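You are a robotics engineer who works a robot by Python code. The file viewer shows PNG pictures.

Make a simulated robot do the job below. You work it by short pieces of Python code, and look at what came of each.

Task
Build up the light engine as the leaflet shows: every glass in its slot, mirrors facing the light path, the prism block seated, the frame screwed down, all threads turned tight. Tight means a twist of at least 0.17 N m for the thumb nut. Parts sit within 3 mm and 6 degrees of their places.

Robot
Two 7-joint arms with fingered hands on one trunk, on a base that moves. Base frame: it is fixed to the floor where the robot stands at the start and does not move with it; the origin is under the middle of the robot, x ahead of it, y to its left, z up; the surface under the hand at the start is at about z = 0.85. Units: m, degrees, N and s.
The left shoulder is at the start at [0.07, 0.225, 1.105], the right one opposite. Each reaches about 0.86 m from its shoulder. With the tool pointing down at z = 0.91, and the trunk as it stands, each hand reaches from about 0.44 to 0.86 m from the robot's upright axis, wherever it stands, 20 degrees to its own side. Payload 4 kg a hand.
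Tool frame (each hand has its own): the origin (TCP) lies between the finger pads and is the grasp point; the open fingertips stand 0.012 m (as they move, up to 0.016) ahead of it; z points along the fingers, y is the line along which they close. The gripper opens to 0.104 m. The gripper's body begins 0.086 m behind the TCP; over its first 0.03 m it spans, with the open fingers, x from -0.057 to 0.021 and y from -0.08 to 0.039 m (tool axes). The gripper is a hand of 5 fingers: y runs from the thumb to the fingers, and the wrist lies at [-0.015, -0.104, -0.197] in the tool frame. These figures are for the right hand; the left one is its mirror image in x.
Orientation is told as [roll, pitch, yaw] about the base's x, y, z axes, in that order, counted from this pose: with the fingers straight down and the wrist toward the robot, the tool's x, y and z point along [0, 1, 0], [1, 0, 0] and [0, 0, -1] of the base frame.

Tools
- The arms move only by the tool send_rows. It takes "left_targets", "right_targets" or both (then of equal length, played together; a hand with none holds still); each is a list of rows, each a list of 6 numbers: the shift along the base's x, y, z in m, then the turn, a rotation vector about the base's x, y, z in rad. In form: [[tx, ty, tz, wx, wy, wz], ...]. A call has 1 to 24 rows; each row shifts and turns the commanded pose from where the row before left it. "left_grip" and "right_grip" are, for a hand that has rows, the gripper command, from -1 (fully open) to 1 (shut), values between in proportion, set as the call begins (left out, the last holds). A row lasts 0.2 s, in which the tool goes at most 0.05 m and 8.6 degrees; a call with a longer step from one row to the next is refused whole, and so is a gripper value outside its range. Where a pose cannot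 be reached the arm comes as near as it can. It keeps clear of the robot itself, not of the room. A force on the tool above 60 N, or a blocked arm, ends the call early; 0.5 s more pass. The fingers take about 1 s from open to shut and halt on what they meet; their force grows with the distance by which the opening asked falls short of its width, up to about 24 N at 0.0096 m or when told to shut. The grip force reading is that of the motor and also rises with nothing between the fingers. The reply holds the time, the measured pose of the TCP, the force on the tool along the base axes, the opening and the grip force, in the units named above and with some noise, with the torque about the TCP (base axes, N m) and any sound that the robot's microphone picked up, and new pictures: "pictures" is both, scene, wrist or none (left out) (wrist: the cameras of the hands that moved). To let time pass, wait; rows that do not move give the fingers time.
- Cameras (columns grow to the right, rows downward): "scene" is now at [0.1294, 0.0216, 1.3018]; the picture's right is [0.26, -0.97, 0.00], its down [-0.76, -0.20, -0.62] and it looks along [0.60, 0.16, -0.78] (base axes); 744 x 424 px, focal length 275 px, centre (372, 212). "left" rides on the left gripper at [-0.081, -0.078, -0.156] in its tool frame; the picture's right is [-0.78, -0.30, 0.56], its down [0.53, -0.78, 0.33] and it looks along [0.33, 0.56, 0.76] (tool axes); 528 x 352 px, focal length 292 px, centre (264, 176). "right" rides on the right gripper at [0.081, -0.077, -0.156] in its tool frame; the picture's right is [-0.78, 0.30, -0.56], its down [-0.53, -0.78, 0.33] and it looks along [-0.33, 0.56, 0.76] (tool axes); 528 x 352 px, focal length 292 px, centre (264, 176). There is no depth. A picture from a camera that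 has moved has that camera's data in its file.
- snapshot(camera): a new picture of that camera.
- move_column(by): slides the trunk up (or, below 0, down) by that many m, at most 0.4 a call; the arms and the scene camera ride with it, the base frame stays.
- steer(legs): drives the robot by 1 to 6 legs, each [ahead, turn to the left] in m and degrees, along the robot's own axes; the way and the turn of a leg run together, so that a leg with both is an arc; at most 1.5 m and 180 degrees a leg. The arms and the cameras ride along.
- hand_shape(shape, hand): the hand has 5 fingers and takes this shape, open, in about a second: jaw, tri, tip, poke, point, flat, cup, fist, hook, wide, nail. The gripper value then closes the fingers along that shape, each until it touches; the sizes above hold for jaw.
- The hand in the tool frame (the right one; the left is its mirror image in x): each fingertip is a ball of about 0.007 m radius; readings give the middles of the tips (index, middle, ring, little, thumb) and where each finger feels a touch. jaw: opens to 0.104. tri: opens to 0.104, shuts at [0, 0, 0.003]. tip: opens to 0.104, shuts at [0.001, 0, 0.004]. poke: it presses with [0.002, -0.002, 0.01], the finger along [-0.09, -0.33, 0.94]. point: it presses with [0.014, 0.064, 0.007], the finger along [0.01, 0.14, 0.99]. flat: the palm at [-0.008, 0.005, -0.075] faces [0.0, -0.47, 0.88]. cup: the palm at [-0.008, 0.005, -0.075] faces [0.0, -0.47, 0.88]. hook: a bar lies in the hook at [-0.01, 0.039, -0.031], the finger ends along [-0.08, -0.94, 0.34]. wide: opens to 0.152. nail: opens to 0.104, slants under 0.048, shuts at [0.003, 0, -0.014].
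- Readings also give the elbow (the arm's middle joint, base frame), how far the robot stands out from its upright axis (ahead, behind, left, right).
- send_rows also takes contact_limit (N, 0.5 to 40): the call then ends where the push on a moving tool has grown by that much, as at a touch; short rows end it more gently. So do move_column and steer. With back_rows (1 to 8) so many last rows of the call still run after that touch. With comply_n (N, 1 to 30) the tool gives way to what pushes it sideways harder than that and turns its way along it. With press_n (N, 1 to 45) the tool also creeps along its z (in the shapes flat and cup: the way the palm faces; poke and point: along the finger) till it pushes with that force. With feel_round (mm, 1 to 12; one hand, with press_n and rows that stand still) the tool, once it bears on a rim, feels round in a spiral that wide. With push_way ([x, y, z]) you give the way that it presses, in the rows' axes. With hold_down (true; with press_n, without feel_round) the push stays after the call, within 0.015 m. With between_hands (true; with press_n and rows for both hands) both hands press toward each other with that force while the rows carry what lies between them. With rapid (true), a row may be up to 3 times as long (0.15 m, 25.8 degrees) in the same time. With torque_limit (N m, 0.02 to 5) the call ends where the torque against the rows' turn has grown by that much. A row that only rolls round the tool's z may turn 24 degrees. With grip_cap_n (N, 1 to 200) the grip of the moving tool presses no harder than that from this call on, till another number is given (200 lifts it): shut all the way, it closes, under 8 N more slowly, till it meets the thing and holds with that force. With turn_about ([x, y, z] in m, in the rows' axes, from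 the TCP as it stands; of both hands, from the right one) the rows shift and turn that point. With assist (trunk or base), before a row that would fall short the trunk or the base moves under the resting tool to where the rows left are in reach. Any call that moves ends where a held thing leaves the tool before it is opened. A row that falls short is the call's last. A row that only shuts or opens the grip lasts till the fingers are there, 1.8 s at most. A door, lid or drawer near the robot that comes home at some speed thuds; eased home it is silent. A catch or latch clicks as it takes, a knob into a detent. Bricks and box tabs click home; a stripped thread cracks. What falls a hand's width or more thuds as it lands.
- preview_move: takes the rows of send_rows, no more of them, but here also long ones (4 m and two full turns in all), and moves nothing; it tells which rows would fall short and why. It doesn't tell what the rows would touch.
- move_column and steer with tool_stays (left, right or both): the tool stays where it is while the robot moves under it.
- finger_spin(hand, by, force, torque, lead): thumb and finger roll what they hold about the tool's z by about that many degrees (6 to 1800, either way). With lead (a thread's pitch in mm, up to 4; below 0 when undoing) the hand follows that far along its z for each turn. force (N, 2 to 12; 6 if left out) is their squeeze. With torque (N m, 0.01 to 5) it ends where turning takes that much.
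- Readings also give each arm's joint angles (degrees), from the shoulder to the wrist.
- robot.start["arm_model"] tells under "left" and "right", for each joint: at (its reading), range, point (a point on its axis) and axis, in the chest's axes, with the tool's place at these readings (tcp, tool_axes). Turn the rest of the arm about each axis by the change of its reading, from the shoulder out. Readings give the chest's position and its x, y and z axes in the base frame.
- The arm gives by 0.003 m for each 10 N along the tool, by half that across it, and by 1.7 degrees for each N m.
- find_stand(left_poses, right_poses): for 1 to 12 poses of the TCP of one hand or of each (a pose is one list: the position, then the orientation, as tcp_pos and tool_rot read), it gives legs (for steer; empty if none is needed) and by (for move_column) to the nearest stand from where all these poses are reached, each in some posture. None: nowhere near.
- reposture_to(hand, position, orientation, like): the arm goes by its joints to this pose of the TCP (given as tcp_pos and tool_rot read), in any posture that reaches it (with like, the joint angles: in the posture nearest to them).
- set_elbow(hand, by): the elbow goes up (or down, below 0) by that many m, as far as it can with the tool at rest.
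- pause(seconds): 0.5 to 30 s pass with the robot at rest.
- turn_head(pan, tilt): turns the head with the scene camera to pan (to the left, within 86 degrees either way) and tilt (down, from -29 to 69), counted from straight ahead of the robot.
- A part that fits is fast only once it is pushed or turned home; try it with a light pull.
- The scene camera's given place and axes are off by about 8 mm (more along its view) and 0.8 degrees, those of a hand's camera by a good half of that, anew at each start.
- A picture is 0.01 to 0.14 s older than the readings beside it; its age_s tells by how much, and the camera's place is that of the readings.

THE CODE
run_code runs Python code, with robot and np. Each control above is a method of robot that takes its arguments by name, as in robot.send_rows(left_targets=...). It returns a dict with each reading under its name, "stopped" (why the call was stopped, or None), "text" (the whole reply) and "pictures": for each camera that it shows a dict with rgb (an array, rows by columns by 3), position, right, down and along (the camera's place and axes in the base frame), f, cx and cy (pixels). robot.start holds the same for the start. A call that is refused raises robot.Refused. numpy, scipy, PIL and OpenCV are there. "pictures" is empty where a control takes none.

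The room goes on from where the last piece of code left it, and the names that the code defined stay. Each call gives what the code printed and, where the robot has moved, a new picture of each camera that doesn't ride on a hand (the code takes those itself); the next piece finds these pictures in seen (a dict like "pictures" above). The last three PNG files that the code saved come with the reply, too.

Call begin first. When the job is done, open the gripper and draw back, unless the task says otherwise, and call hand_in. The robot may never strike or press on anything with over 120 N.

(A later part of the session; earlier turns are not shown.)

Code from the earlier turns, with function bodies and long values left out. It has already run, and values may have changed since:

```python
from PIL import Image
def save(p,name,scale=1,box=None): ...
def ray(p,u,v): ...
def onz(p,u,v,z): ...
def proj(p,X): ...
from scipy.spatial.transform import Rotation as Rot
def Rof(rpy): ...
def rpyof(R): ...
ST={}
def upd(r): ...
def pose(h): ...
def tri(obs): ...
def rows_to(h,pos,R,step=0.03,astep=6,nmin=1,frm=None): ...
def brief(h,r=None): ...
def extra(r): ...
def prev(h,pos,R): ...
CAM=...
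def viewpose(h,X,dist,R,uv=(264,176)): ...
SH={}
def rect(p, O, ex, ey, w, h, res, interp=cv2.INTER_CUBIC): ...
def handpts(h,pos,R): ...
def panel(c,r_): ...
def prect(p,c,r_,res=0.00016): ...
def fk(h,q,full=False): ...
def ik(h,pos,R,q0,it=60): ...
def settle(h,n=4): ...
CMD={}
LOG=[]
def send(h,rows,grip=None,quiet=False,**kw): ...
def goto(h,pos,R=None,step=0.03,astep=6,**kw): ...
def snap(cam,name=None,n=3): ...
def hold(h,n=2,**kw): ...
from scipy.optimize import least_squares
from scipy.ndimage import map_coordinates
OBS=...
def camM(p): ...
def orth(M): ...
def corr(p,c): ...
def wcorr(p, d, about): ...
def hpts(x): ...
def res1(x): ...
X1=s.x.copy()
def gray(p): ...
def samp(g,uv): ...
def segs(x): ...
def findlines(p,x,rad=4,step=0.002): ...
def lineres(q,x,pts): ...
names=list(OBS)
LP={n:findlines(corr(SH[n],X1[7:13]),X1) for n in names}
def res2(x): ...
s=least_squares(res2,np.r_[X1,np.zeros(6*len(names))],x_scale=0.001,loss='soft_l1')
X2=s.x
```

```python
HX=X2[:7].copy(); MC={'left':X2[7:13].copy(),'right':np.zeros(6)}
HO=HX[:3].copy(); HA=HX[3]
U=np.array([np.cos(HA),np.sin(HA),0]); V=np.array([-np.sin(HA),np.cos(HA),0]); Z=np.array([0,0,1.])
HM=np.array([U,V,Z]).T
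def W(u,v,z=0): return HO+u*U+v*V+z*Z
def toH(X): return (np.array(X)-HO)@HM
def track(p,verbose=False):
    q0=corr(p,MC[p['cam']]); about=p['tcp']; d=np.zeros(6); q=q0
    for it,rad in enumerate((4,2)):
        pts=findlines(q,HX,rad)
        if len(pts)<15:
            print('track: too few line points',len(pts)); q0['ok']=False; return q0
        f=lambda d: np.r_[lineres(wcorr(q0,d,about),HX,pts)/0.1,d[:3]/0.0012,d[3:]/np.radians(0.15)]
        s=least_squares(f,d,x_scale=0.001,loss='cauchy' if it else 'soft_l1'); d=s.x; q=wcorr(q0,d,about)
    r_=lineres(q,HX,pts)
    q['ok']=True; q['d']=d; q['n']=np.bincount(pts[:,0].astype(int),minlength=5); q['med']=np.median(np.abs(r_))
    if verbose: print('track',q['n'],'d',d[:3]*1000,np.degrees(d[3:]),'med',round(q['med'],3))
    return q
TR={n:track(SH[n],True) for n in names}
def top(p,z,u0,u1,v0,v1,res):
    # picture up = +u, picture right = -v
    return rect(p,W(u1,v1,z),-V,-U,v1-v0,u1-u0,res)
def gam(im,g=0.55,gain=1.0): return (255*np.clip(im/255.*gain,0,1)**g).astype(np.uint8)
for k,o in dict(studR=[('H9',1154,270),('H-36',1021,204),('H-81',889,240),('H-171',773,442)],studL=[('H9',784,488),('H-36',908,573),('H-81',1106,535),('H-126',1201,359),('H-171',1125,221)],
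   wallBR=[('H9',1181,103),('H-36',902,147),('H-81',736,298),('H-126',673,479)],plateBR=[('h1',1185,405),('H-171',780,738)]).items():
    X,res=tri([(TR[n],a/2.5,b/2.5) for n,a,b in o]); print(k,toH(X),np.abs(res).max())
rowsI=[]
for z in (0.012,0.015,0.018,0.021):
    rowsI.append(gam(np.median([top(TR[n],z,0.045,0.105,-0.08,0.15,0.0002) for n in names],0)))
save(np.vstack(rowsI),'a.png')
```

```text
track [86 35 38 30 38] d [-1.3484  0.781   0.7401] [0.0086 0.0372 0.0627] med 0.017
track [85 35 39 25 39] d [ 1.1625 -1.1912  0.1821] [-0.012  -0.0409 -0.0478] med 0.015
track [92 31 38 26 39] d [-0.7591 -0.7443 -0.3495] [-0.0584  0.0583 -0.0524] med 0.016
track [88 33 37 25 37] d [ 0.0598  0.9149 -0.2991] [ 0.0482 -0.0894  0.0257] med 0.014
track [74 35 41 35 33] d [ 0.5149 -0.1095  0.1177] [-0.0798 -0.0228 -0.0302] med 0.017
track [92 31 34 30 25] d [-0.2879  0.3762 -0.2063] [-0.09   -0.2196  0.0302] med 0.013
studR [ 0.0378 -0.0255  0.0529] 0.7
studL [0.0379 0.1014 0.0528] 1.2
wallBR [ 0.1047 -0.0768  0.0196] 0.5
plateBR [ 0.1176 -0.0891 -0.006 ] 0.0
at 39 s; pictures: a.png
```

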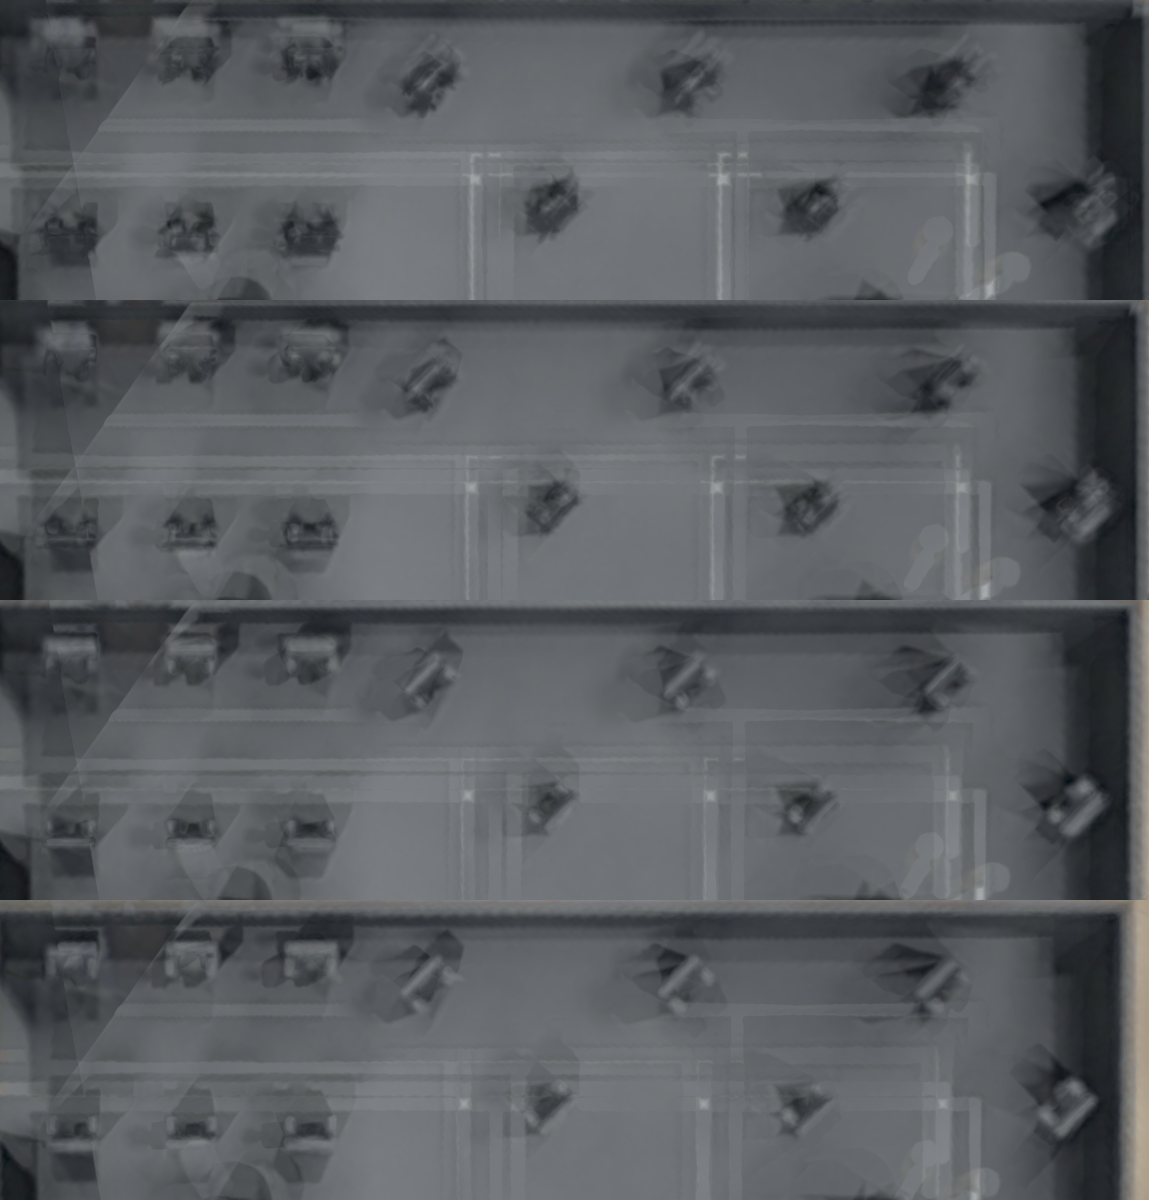

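```python
def look(h,X,dist,y,uv,name,n=4,zmin=0.95):
    R=Rof([0,0,y]) if np.isscalar(y) else Rof(y)
    T=viewpose(h,X,dist,R,uv); assert T[2]>=zmin,T
    goto(h,T,R,quiet=True); hold(h)
    return snap(h,name,n)
p=look('left',W(0.05,0.0),0.255,-126,(410,220),'C1'); TR['C1']=track(p,True); print(p['tcp'])
p=look('left',W(0.06,0.05),0.255,-81,(410,220),'C2'); TR['C2']=track(p,True)
p=look('left',W(0.04,0.0),0.255,-50,(410,220),'C3'); TR['C3']=track(p,True)
save(gam(SH['C2']['rgb'],0.6),'b.png',5,(290,60,528,352))
RC=np.array([0.41,0.095,0.87])
goto('left',CMD['left'][0]+[0,0,0.03],quiet=True)
p=look('left',RC,0.27,-50,(400,200),'R1'); save(p,'c.png',2.5)
p=look('left',RC,0.27,9,(400,200),'R2'); save(p,'d.png',2.5)
```

```text
track [47 35 37 31 40] d [0.8278 0.7865 0.1336] [ 0.0332 -0.0691 -0.0684] med 0.022
[0.4635 0.2853 0.9537]
track [90 32 39 25 38] d [0.0671 0.8756 0.2089] [0.0434 0.0828 0.0345] med 0.018
track [71 35 41 32 42] d [0.5363 0.7161 0.0119] [-0.085  -0.0954 -0.0784] med 0.034
at 52 s; pictures: scene, b.png, c.png, d.png
```

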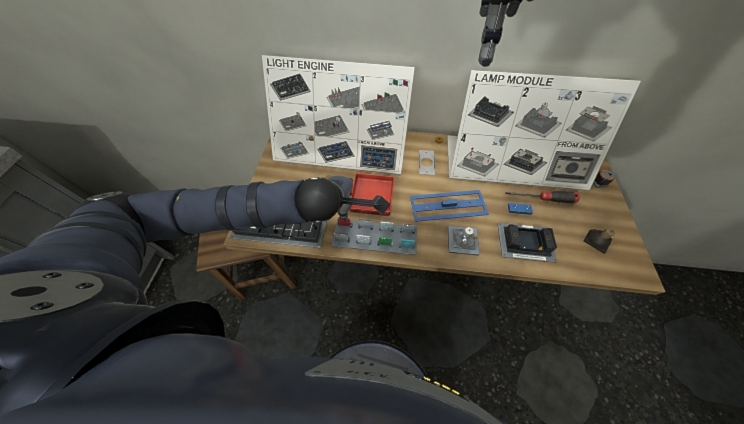

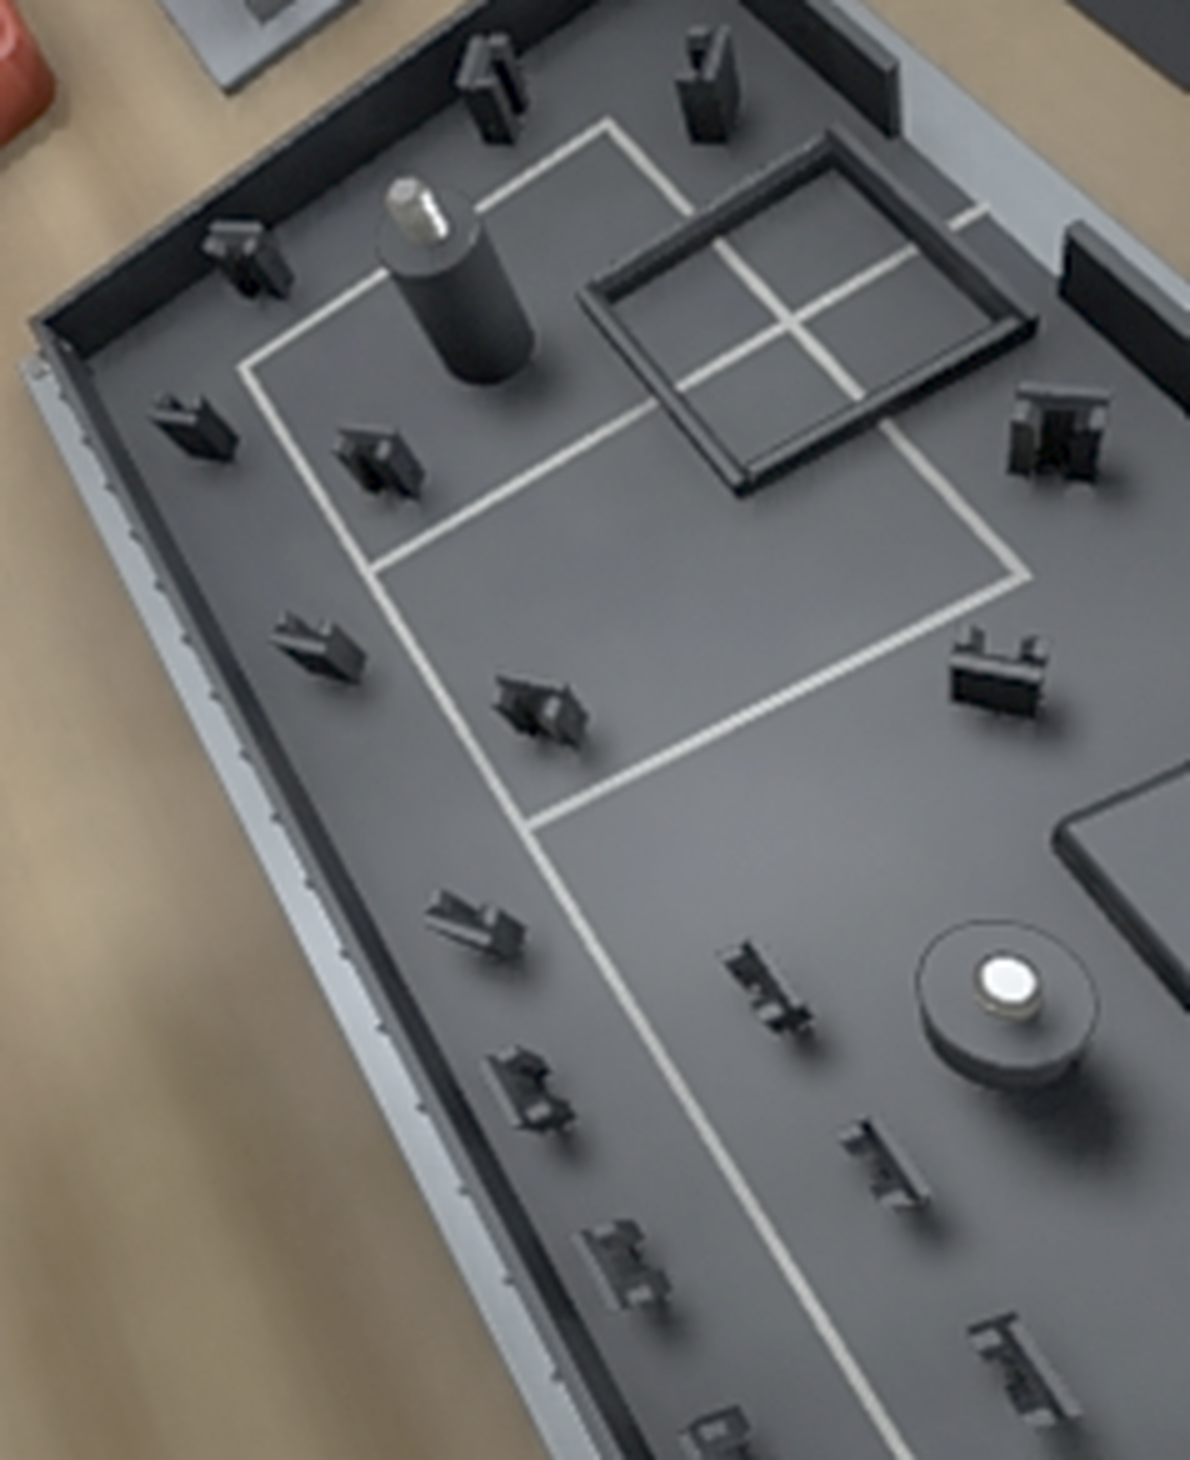

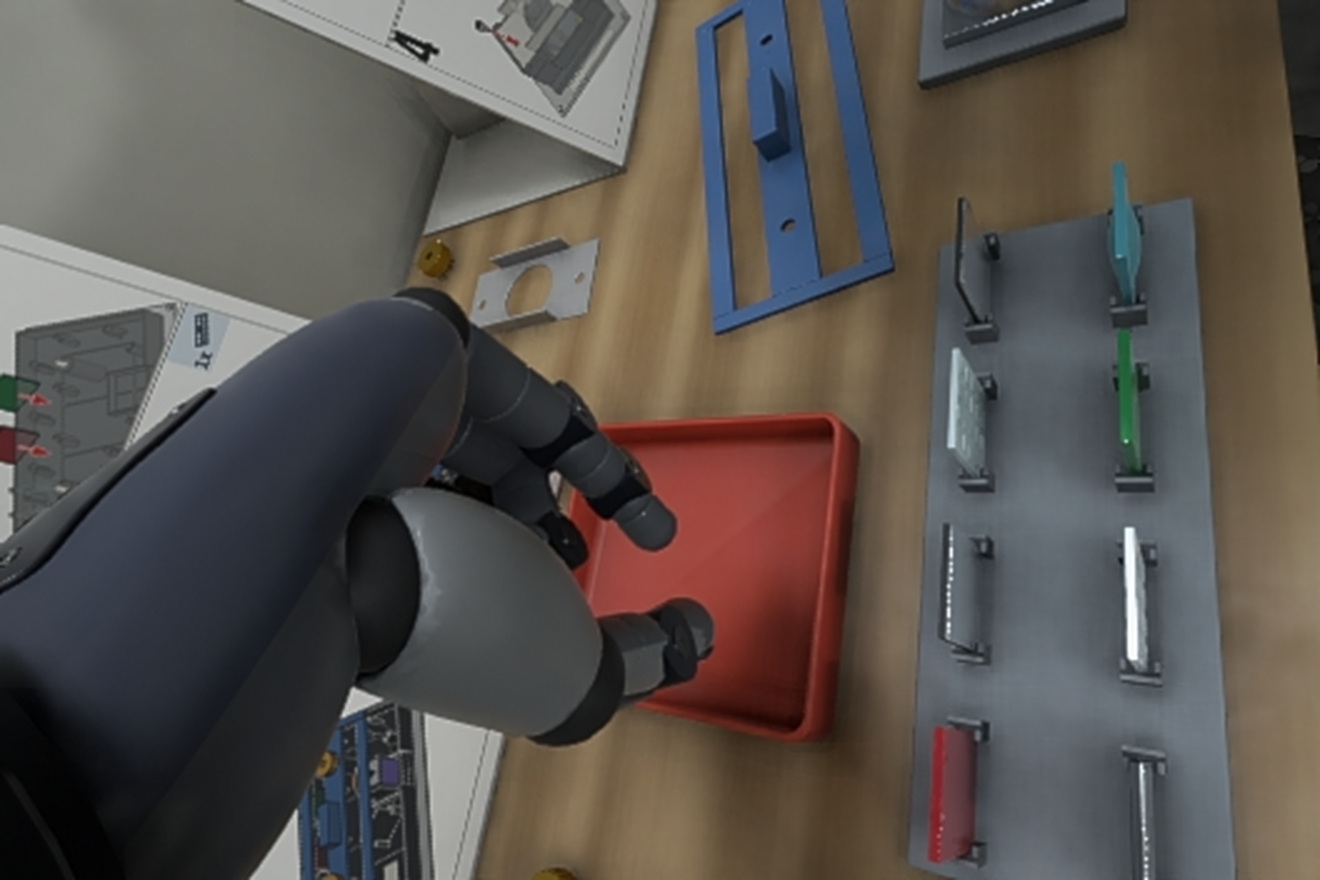

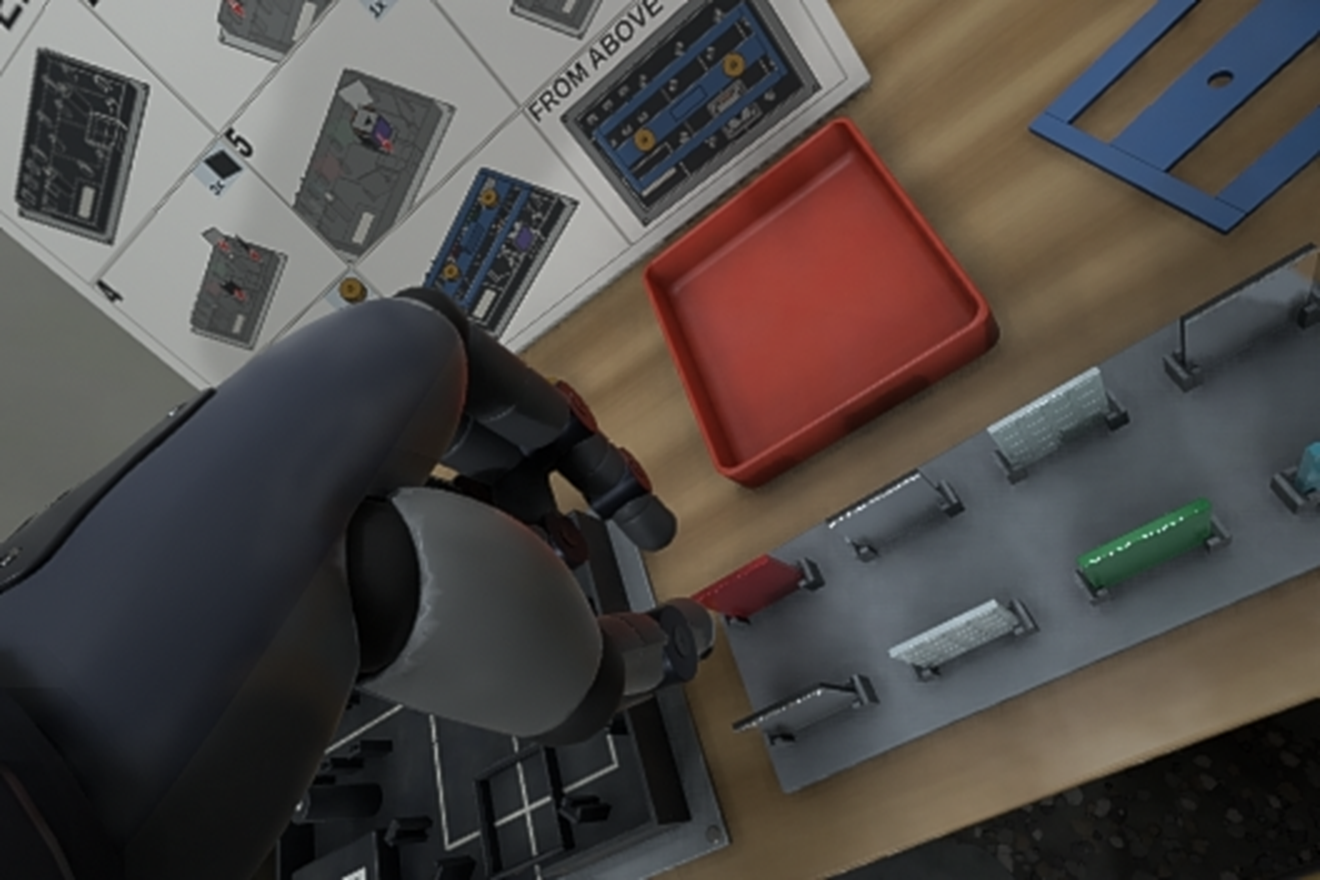

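```python
TR['R2']=track(SH['R2'],True)
goto('left',CMD['left'][0]+[0,0,0.02],quiet=True)
p=look('left',np.array([0.40,0.2,0.87]),0.30,-81,(400,170),'R3'); TR['R3']=track(p,True); save(p,'a.png',2.5)
p=look('left',np.array([0.40,0.16,0.87]),0.27,-135,(400,150),'R4'); TR['R4']=track(p,True); save(p,'b.png',2.5)
p=look('left',np.array([0.40,0.14,0.87]),0.27,-165,(400,170),'R5'); TR['R5']=track(p,True); save(p,'c.png',2.5)
```

```text
track [31 29 18  4 35] d [0.1076 0.8885 0.0671] [ 0.0005  0.0224 -0.0158] med 0.02
track [25  0 26 35 12] d [ 0.5661  1.6968 -0.014 ] [ 0.0201 -0.0053 -0.1073] med 0.019
track: too few line points 0
track: too few line points 0
at 62 s; pictures: scene, a.png, b.png, c.png
```

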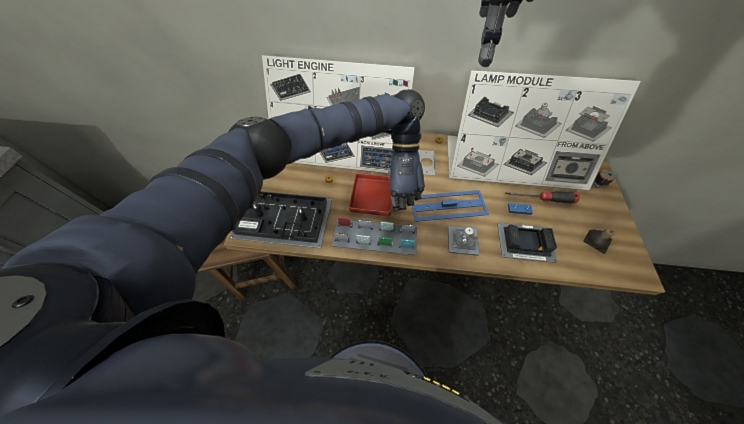

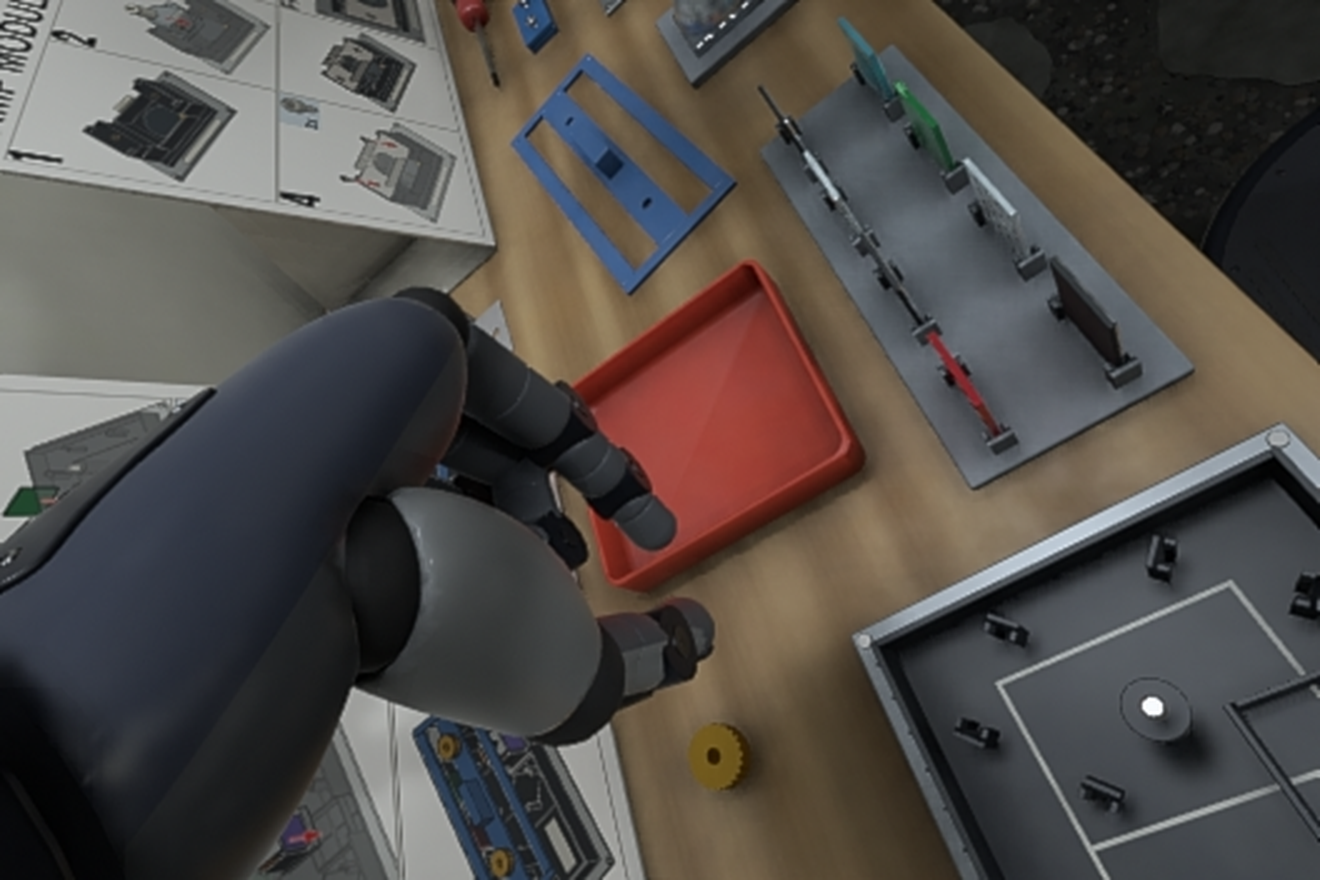

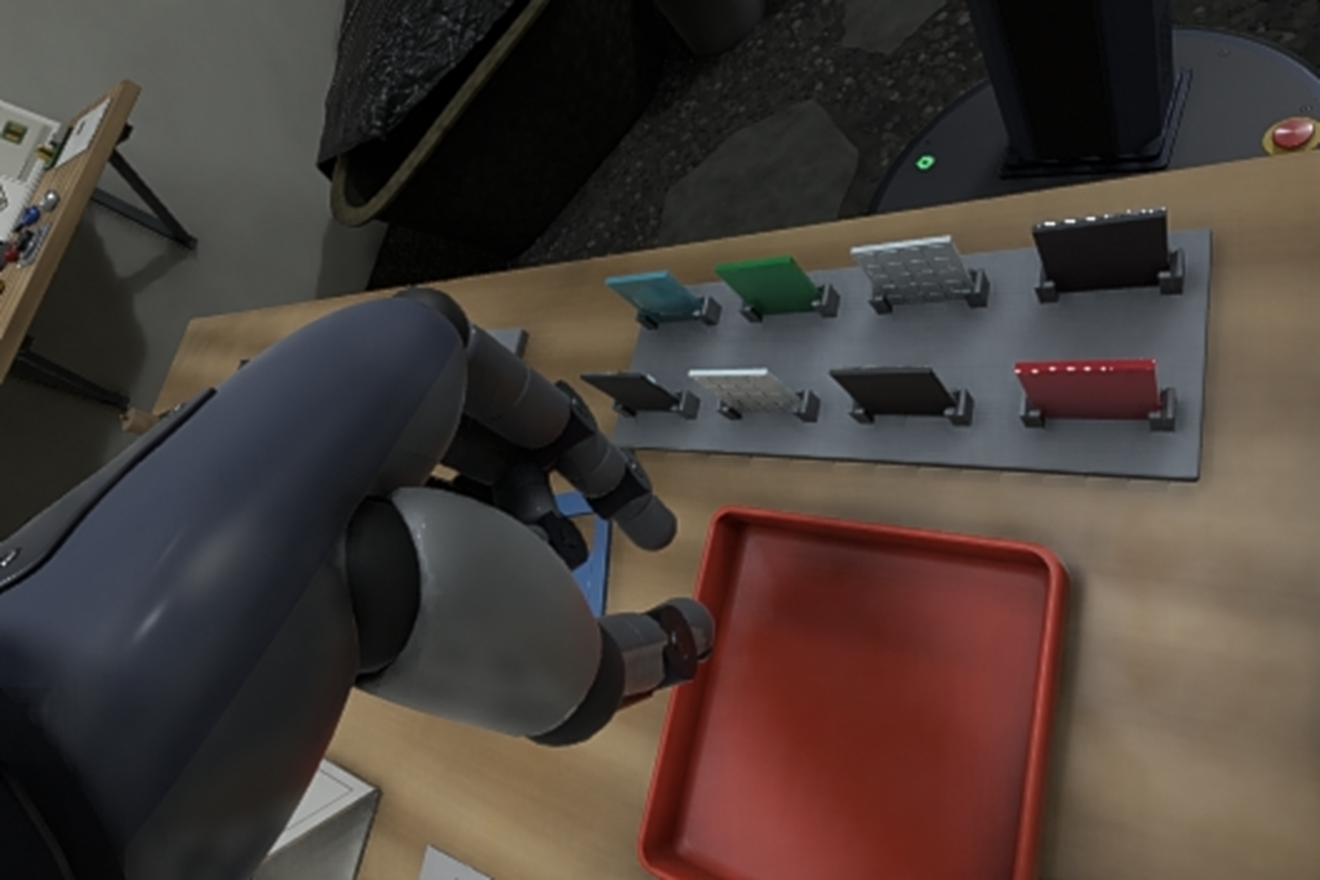

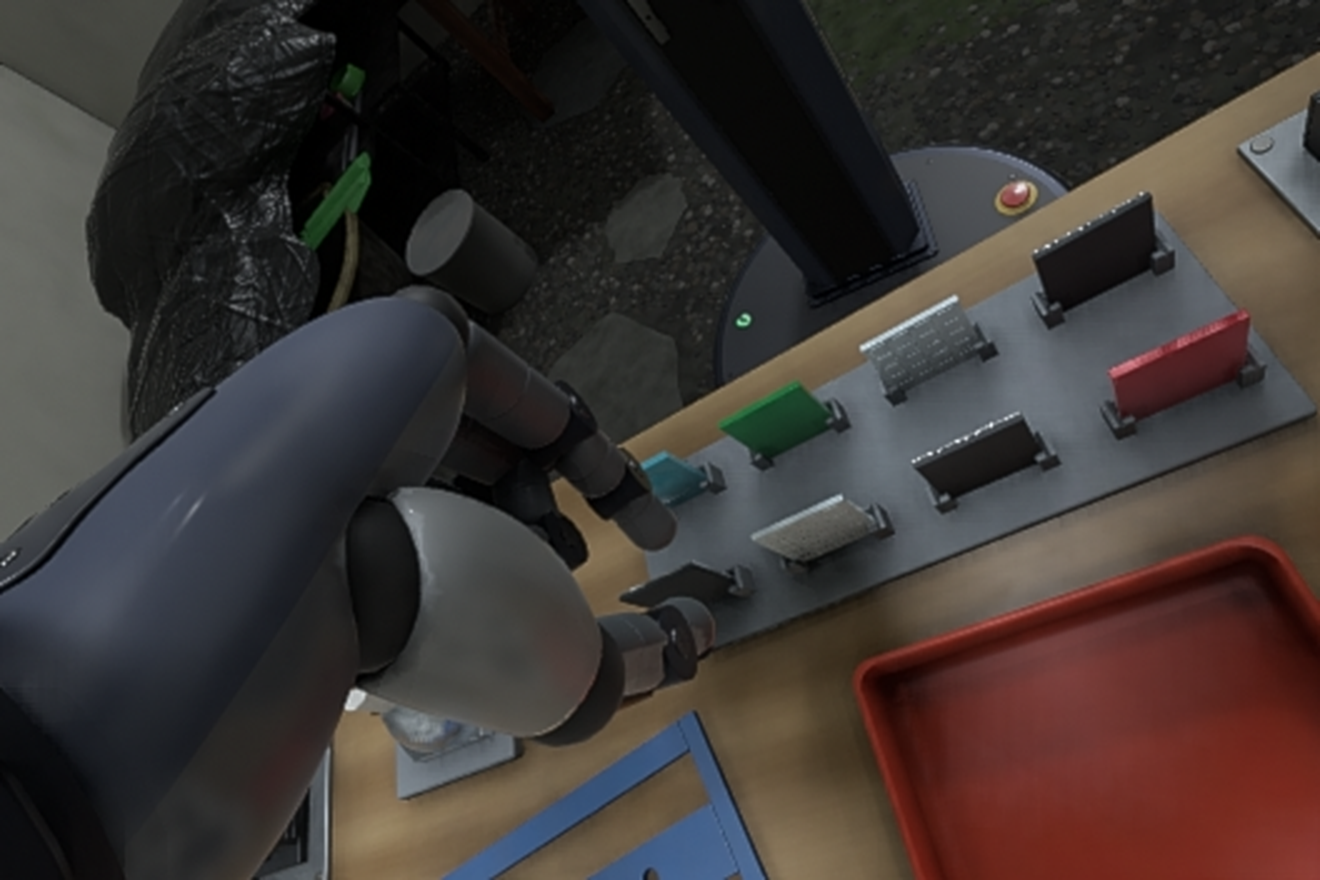

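```python
TR['R1']=corr(SH['R1'],MC['left'])
G={'teal':{'R1':[(1121,255),(1118,165)],'R4':[(667,273),(608,280)],'R3':[None,(842,19)]},
'green':{'R1':[(1127,442),(1123,332)],'R4':[(791,258),(717,267)],'R5':[(797,383),(722,424)],'R2':[(1079,563),(1207,503)],'R3':[None,(898,84)]},
'lensF':{'R1':[(1132,660),(1130,528)],'R4':[(949,239),(853,251)],'R5':[(956,299),(862,349)],'R2':[(891,654),(995,602)],'R3':[(1012,214),(966,160)]},
'mirF':{'R4':[(1166,210),(1035,227)],'R5':[(1149,195),(1034,254)],'R2':[(735,727),(820,684)],'R3':[(1114,324),(1053,258)]},
'mirBR':{'R1':[(958,283),(961,199)],'R4':[(646,374),(583,376)],'R2':[(1181,320),(1314,245)],'R3':[None,(760,87)]},
'lensB':{'R1':[(952,447),(956,350)],'R4':[(766,371),(690,373)],'R5':[(838,497),(753,538)],'R2':[(989,430),(1098,369)]},
'mirB2':{'R1':[(945,643),(947,524)],'R4':[(931,368),(832,371)],'R5':[(1019,414),(912,463)],'R2':[(828,526),(917,471)]},
'red':{'R1':[(935,860),(938,728)],'R4':[(1156,364),(1017,367)],'R5':[(1247,313),(1110,374)],'R2':[None,(766,557)],'R3':[None,(931,335)]},
'plL':{'R2':[(783,792),None],'R3':[(1193,371),(973,487)],'R4':[(1211,229),(1198,478)],'R5':[None,(1316,412)]},
'plR':{'R1':[(1191,198),(941,246)],'R3':[(893,45),(761,151)]}}
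keys=[(g,e) for g in G for e in(0,1)]
P0=np.array([tri([(TR[n],o[e][0]/2.5,o[e][1]/2.5) for n,o in G[g].items() if o[e]])[0] for g,e in keys])
free=['R1','R4','R5']
def f(x):
    Pts=x[:3*len(keys)].reshape(-1,3); out=[]
    Q={n:TR[n] for n in('R2','R3')}
    for j,n in enumerate(free):
        d=x[3*len(keys)+6*j:][:6]; Q[n]=wcorr(TR[n],d,TR[n]['tcp']); out+=list(d[:3]/0.001)+list(d[3:]/np.radians(0.12))
    for X,(g,e) in zip(Pts,keys):
        for n,o in G[g].items():
            if o[e]: out+=list((proj(Q[n],X)-np.array(o[e])/2.5)/0.4)
    return np.array(out)
s=least_squares(f,np.r_[P0.ravel(),np.zeros(18)],x_scale=0.001,loss='soft_l1')
Pts=s.x[:3*len(keys)].reshape(-1,3); print(np.std(s.fun),s.x[-18:].reshape(3,6)*1000)
for j,n in enumerate(free): TR[n]=wcorr(TR[n],s.x[3*len(keys)+6*j:][:6],TR[n]['tcp'])
for i,g in enumerate(G):
    a,b=toH(Pts[2*i])*1000,toH(Pts[2*i+1])*1000
    print(g,a.round(1),b.round(1),'mid',((a+b)/2).round(1),'len',np.linalg.norm(a-b).round(1))
save(gam(SH['R4']['rgb'],0.7),'a.png',8,(330,70,490,190))
```

```text
0.8906983605785214 [[-0.8513  1.602   0.7069  0.6163  0.3913 -0.8848]
 [ 0.986   0.0845 -0.3    -0.3909 -1.6737 -0.3324]
 [ 0.6062  1.2883  0.1078 -0.1227  0.6667  1.0689]]
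teal [ -15.1 -301.9   38. ] [ -15.1 -333.8   38.2] mid [ -15.1 -317.9   38.1] len 31.9
green [ -15.  -243.7   37.6] [ -15.1 -276.9   37.2] mid [ -15.1 -260.3   37.4] len 33.2
lensF [ -14.7 -186.1   37.4] [ -14.9 -219.4   37.5] mid [ -14.8 -202.7   37.4] len 33.3
mirF [ -15.1 -128.3   37.6] [ -14.9 -161.1   38. ] mid [ -15.  -144.7   37.8] len 32.8
mirBR [  31.1 -301.1   38. ] [  31.3 -335.2   37.1] mid [  31.2 -318.2   37.6] len 34.1
lensB [  30.9 -244.    38.1] [  31.  -277.5   37.2] mid [  31.  -260.7   37.7] len 33.5
mirB2 [  30.5 -185.9   37.2] [  31.1 -219.3   38. ] mid [  30.8 -202.6   37.6] len 33.4
red [  30.9 -128.1   36.9] [  31.1 -161.5   37.8] mid [  31.  -144.8   37.3] len 33.4
plL [ -32.9 -118.2   -2.9] [  49.1 -118.6   -4.9] mid [   8.1 -118.4   -3.9] len 82.0
plR [ -33.6 -344.9   -3.4] [  48.8 -344.8   -3.5] mid [   7.6 -344.9   -3.4] len 82.4
at 62 s; pictures: a.png
```

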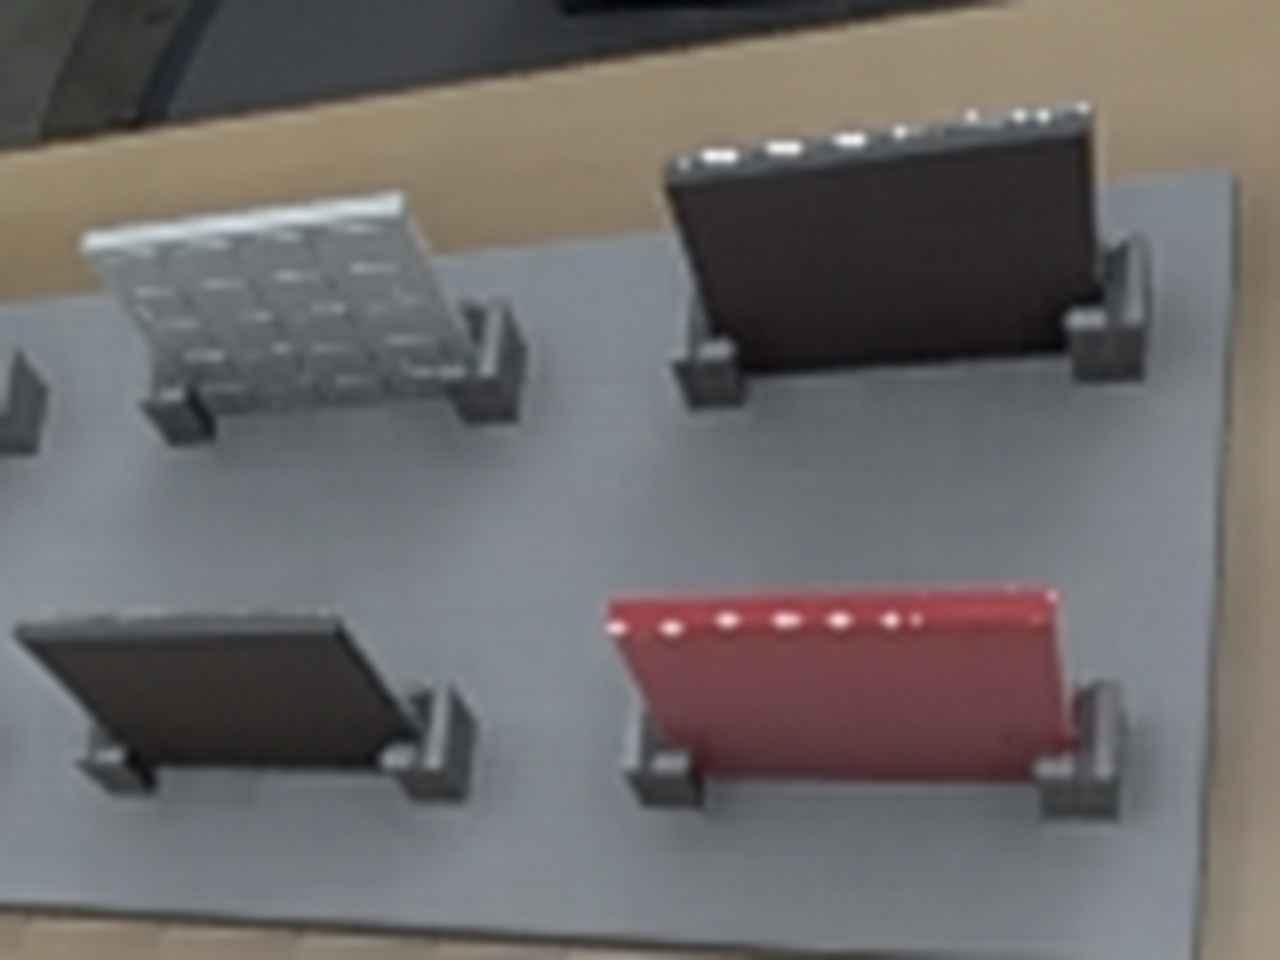

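```python
L=[p for p in SH.values() if p['cam']=='left']
a=np.array([p['R'].T@(p['position']-p['tcp']) for p in L]); print(len(L),a.mean(0)*1000,a.std(0)*1000)
rr=Rot.from_matrix([orth(p['R'].T@camM(p)) for p in L]); HE={'left':(a.mean(0),rr.mean().as_matrix())}
print(np.degrees((rr*rr.mean().inv()).as_rotvec().std(0)))
def vtcp(q):
    t,Rc=HE[q['cam']]; c=MC[q['cam']]
    M=camM(q)@Rot.from_rotvec(c[3:]).as_matrix().T
    pos=q['position']-M@c[:3]; R=M@Rc.T
    return pos-R@t,R
for n in ['H9','H-36','H-81','H-126','H-171','C1','C2','C3','R1','R2','R3','R4','R5']:
    q=TR[n]; pv,Rv=vtcp(q); s=f"{n:6s} yaw {rpyof(Rv)[2]:7.1f} meas-vis {((q['tcp']-pv)*1000).round(1)} {np.degrees(Rot.from_matrix(q['R']@Rv.T).as_rotvec()).round(2)}"
    if 'cmd' in q: s+=f" cmd-vis {((q['cmd'][0]-pv)*1000).round(1)} {np.degrees(Rot.from_matrix(q['cmd'][1]@Rv.T).as_rotvec()).round(2)}"
    print(s)
print(np.array([((pm-p)*1000) for h,p,R,pm,Rm in LOG]).round(1).T)
```

```text
21 [ -80.6795  -77.541  -157.2332] [0.8312 1.3833 0.6643]
[0.0738 0.0749 0.0745]
H9     yaw     9.1 meas-vis [ 0.6  0.1 -0. ] [ 0.03  0.03 -0.03]
H-36   yaw   -36.1 meas-vis [ 1.3 -1.4 -0.1] [0.02 0.11 0.02]
H-81   yaw   -81.0 meas-vis [-0.7 -2.1  0.5] [-0.11  0.    0.01]
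H-126  yaw  -125.8 meas-vis [ 0.5 -1.  -0.9] [-0.03  0.01 -0.01] cmd-vis [-1.2 -3.2  1.4] [-0.3   0.32 -0.21]
H-171  yaw  -171.1 meas-vis [-0.5 -0.4 -0.9] [-0.04  0.01  0.07] cmd-vis [-0.3 -3.8  0.7] [0.04 0.13 0.07]
C1     yaw  -125.9 meas-vis [ 0.  -1.1  0.4] [-0.11  0.03  0.02] cmd-vis [-1.  -3.4  0.4] [-0.09  0.39 -0.08]
C2     yaw   -81.0 meas-vis [-0.6 -0.9 -1.2] [-0.07 -0.03  0.03] cmd-vis [-0.4 -3.4  0.2] [-0.31  0.24  0.03]
C3     yaw   -49.8 meas-vis [ 1.1 -1.7 -0.9] [-0.03  0.1  -0.05] cmd-vis [ 0.3 -2.5 -0.9] [-0.39  0.06 -0.25]
R1     yaw   -49.8 meas-vis [ 0.5 -2.9  0.3] [-0.04  0.01 -0.01] cmd-vis [-1.9 -3.5  1.8] [-0.4  -0.03 -0.21]
R2     yaw     9.2 meas-vis [ 1.  -1.1 -0.7] [-0.14  0.04 -0.06] cmd-vis [-2.1 -3.2 -0.2] [-0.38 -0.4  -0.15]
R3     yaw   -80.8 meas-vis [ 0.2 -0.8 -0. ] [ 0.02 -0.02 -0.02] cmd-vis [-2.  -4.7  0.4] [-0.2   0.04 -0.22]
R4     yaw  -134.8 meas-vis [ 0.2 -2.  -0.3] [0.   0.03 0.05] cmd-vis [-1.6 -4.5 -1.7] [ 0.22  0.38 -0.25]
R5     yaw  -164.9 meas-vis [-0.3 -2.   0.4] [ 0.01 -0.03  0.03] cmd-vis [-1.7 -4.5  0.9] [ 0.17  0.54 -0.07]
[[ 1.5  1.6 -0.2 -0.2  1.4  1.   2.1 -0.2  1.1  0.8  1.2  2.2  2.4  3.   3.1  1.4  1.9  2.2  1.9  1.8  0.9  1.4]
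 [ 2.   2.2  3.2  3.3  2.1  2.3  3.8  2.5  0.8  0.8  0.7  0.8  0.6  2.2  2.1  1.6  4.1  3.9  2.7  2.6  2.   2.5]
 [-2.5 -2.3 -1.5 -1.6 -0.7  0.   0.3 -1.4  0.1  0.   0.2 -1.5 -1.5 -0.4 -0.5  0.7 -0.3 -0.5  1.6  1.5 -0.5 -0.5]]
at 62 s; pictures: none, as the robot has not moved
```

```python
def gw(w): return float(np.clip(1-2*w/0.104,-1,1))
r=goto('left',[0.44,0.27,1.02],[0,0,-80],quiet=True)
r=goto('left',[0.44,0.24,1.0],[0,0,8],grip=gw(0.034)); hold('left',3); print(ST['left_grip_width'],ST['left_fingertips'])
r=upd(robot.hand_shape(shape='tip',hand='right')); CMD['right']=pose('right'); brief('right')
def Ryp(yaw,pitch): return Rot.from_euler('z',yaw,degrees=True).as_matrix()@Rof([0,pitch,0])
Rr=Ryp(80,-40); T=viewpose('right',[0.44,0.24,1.02],0.29,Rr,(150,170)); print(T,rpyof(Rr),T+Rr@CAM['right']['p'])
prev('right',T,Rr);
```

```text
| left joints allow a turn about the tool's z of: [230.0, -100.0]
left t=69.1 p=[0.4419 0.2433 1.001 ] rot=[0.1, 0.3, 8.5] F=[0.4, 1.0, 0.2] T=[-0.02, 0.03, 0.01] w=0.0316 gf=0.1
0.0316 [[-0.0001, 0.0232, 0.0034], [0.0087, -0.0047, -0.0466], [0.0251, -0.0073, -0.055], [0.0362, -0.0081, -0.0615], [-0.0008, -0.0248, 0.0034]]
right t=70.7 p=[ 0.4591 -0.024   1.3634] rot=[0.0, 0.0, -0.1] F=[0.3, -0.5, 0.1] T=[0.01, -0.03, 0.02] w=0.0983 gf=0.0
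[0.4978 0.1241 1.0713] [  0. -40.  80.] [ 0.3904 -0.0187  1.1413]
every row is in reach
right fingertips at the last pose, as now bent (base frame): [[0.504, 0.17, 1.108], [0.5, 0.092, 1.105], [0.514, 0.082, 1.107], [0.525, 0.075, 1.11], [0.489, 0.081, 1.032]]
at 71 s; pictures: scene
```

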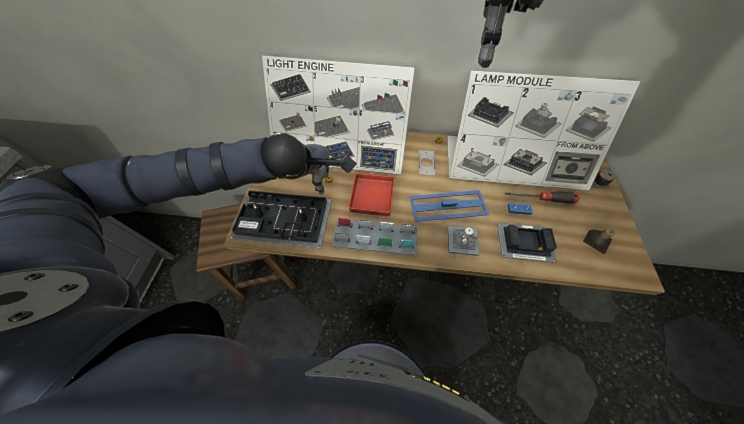

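```python
Rr=Ryp(85,-52); T=viewpose('right',[0.44,0.24,1.02],0.31,Rr,(150,170)); print(T,T+Rr@CAM['right']['p'])
r=goto('right',T+[0,-0.08,0.08],Rr,grip=0.95,quiet=True)
r=goto('right',T,Rr); hold('right')
p=snap('right','S1'); save(p,'a.png',2.5)
q=snap('left','S1L')
def mark(p,pts,scale,box=None,col=(255,0,0),rad=None,im=None,g=0.7):
    from PIL import ImageDraw
    if box is None: box=(0,0,p['rgb'].shape[1],p['rgb'].shape[0])
    if im is None:
        im=Image.fromarray(gam(p['rgb'],g)).crop(box); im=im.resize((int(im.width*scale),int(im.height*scale)),Image.BICUBIC)
    d=ImageDraw.Draw(im)
    for X in pts:
        u,v=(proj(p,X)-box[:2])*scale
        rr=3 if rad is None else rad*p['f']/((X-p['position'])@p['along'])*scale
        d.ellipse([u-rr,v-rr,u+rr,v+rr],outline=col)
    return im
qq=corr(q,MC['left']); pv,Rv=vtcp(qq); tips=pv+q['tips']@Rv.T
mark(qq,tips[[0,4]],8,(200,160,330,320),rad=0.007).save('b.png')
print(ST['right_joint angles'])
```

```text
[0.505  0.1018 1.0529] [ 0.4095 -0.0608  1.0883]
   | right joints allow a turn about the tool's z of: [40.0, -70.0]
right t=76.6 p=[0.5046 0.105  1.0508] rot=[-0.1, -52.0, 84.9] F=[-1.2, -0.5, 0.4] T=[0.03, 0.0, -0.03] w=0.0029 gf=0.1
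[78.1, 16.6, -121.4, 67.1, -134.9, -46.2, -143.6]
at 77 s; pictures: scene, a.png, b.png
```

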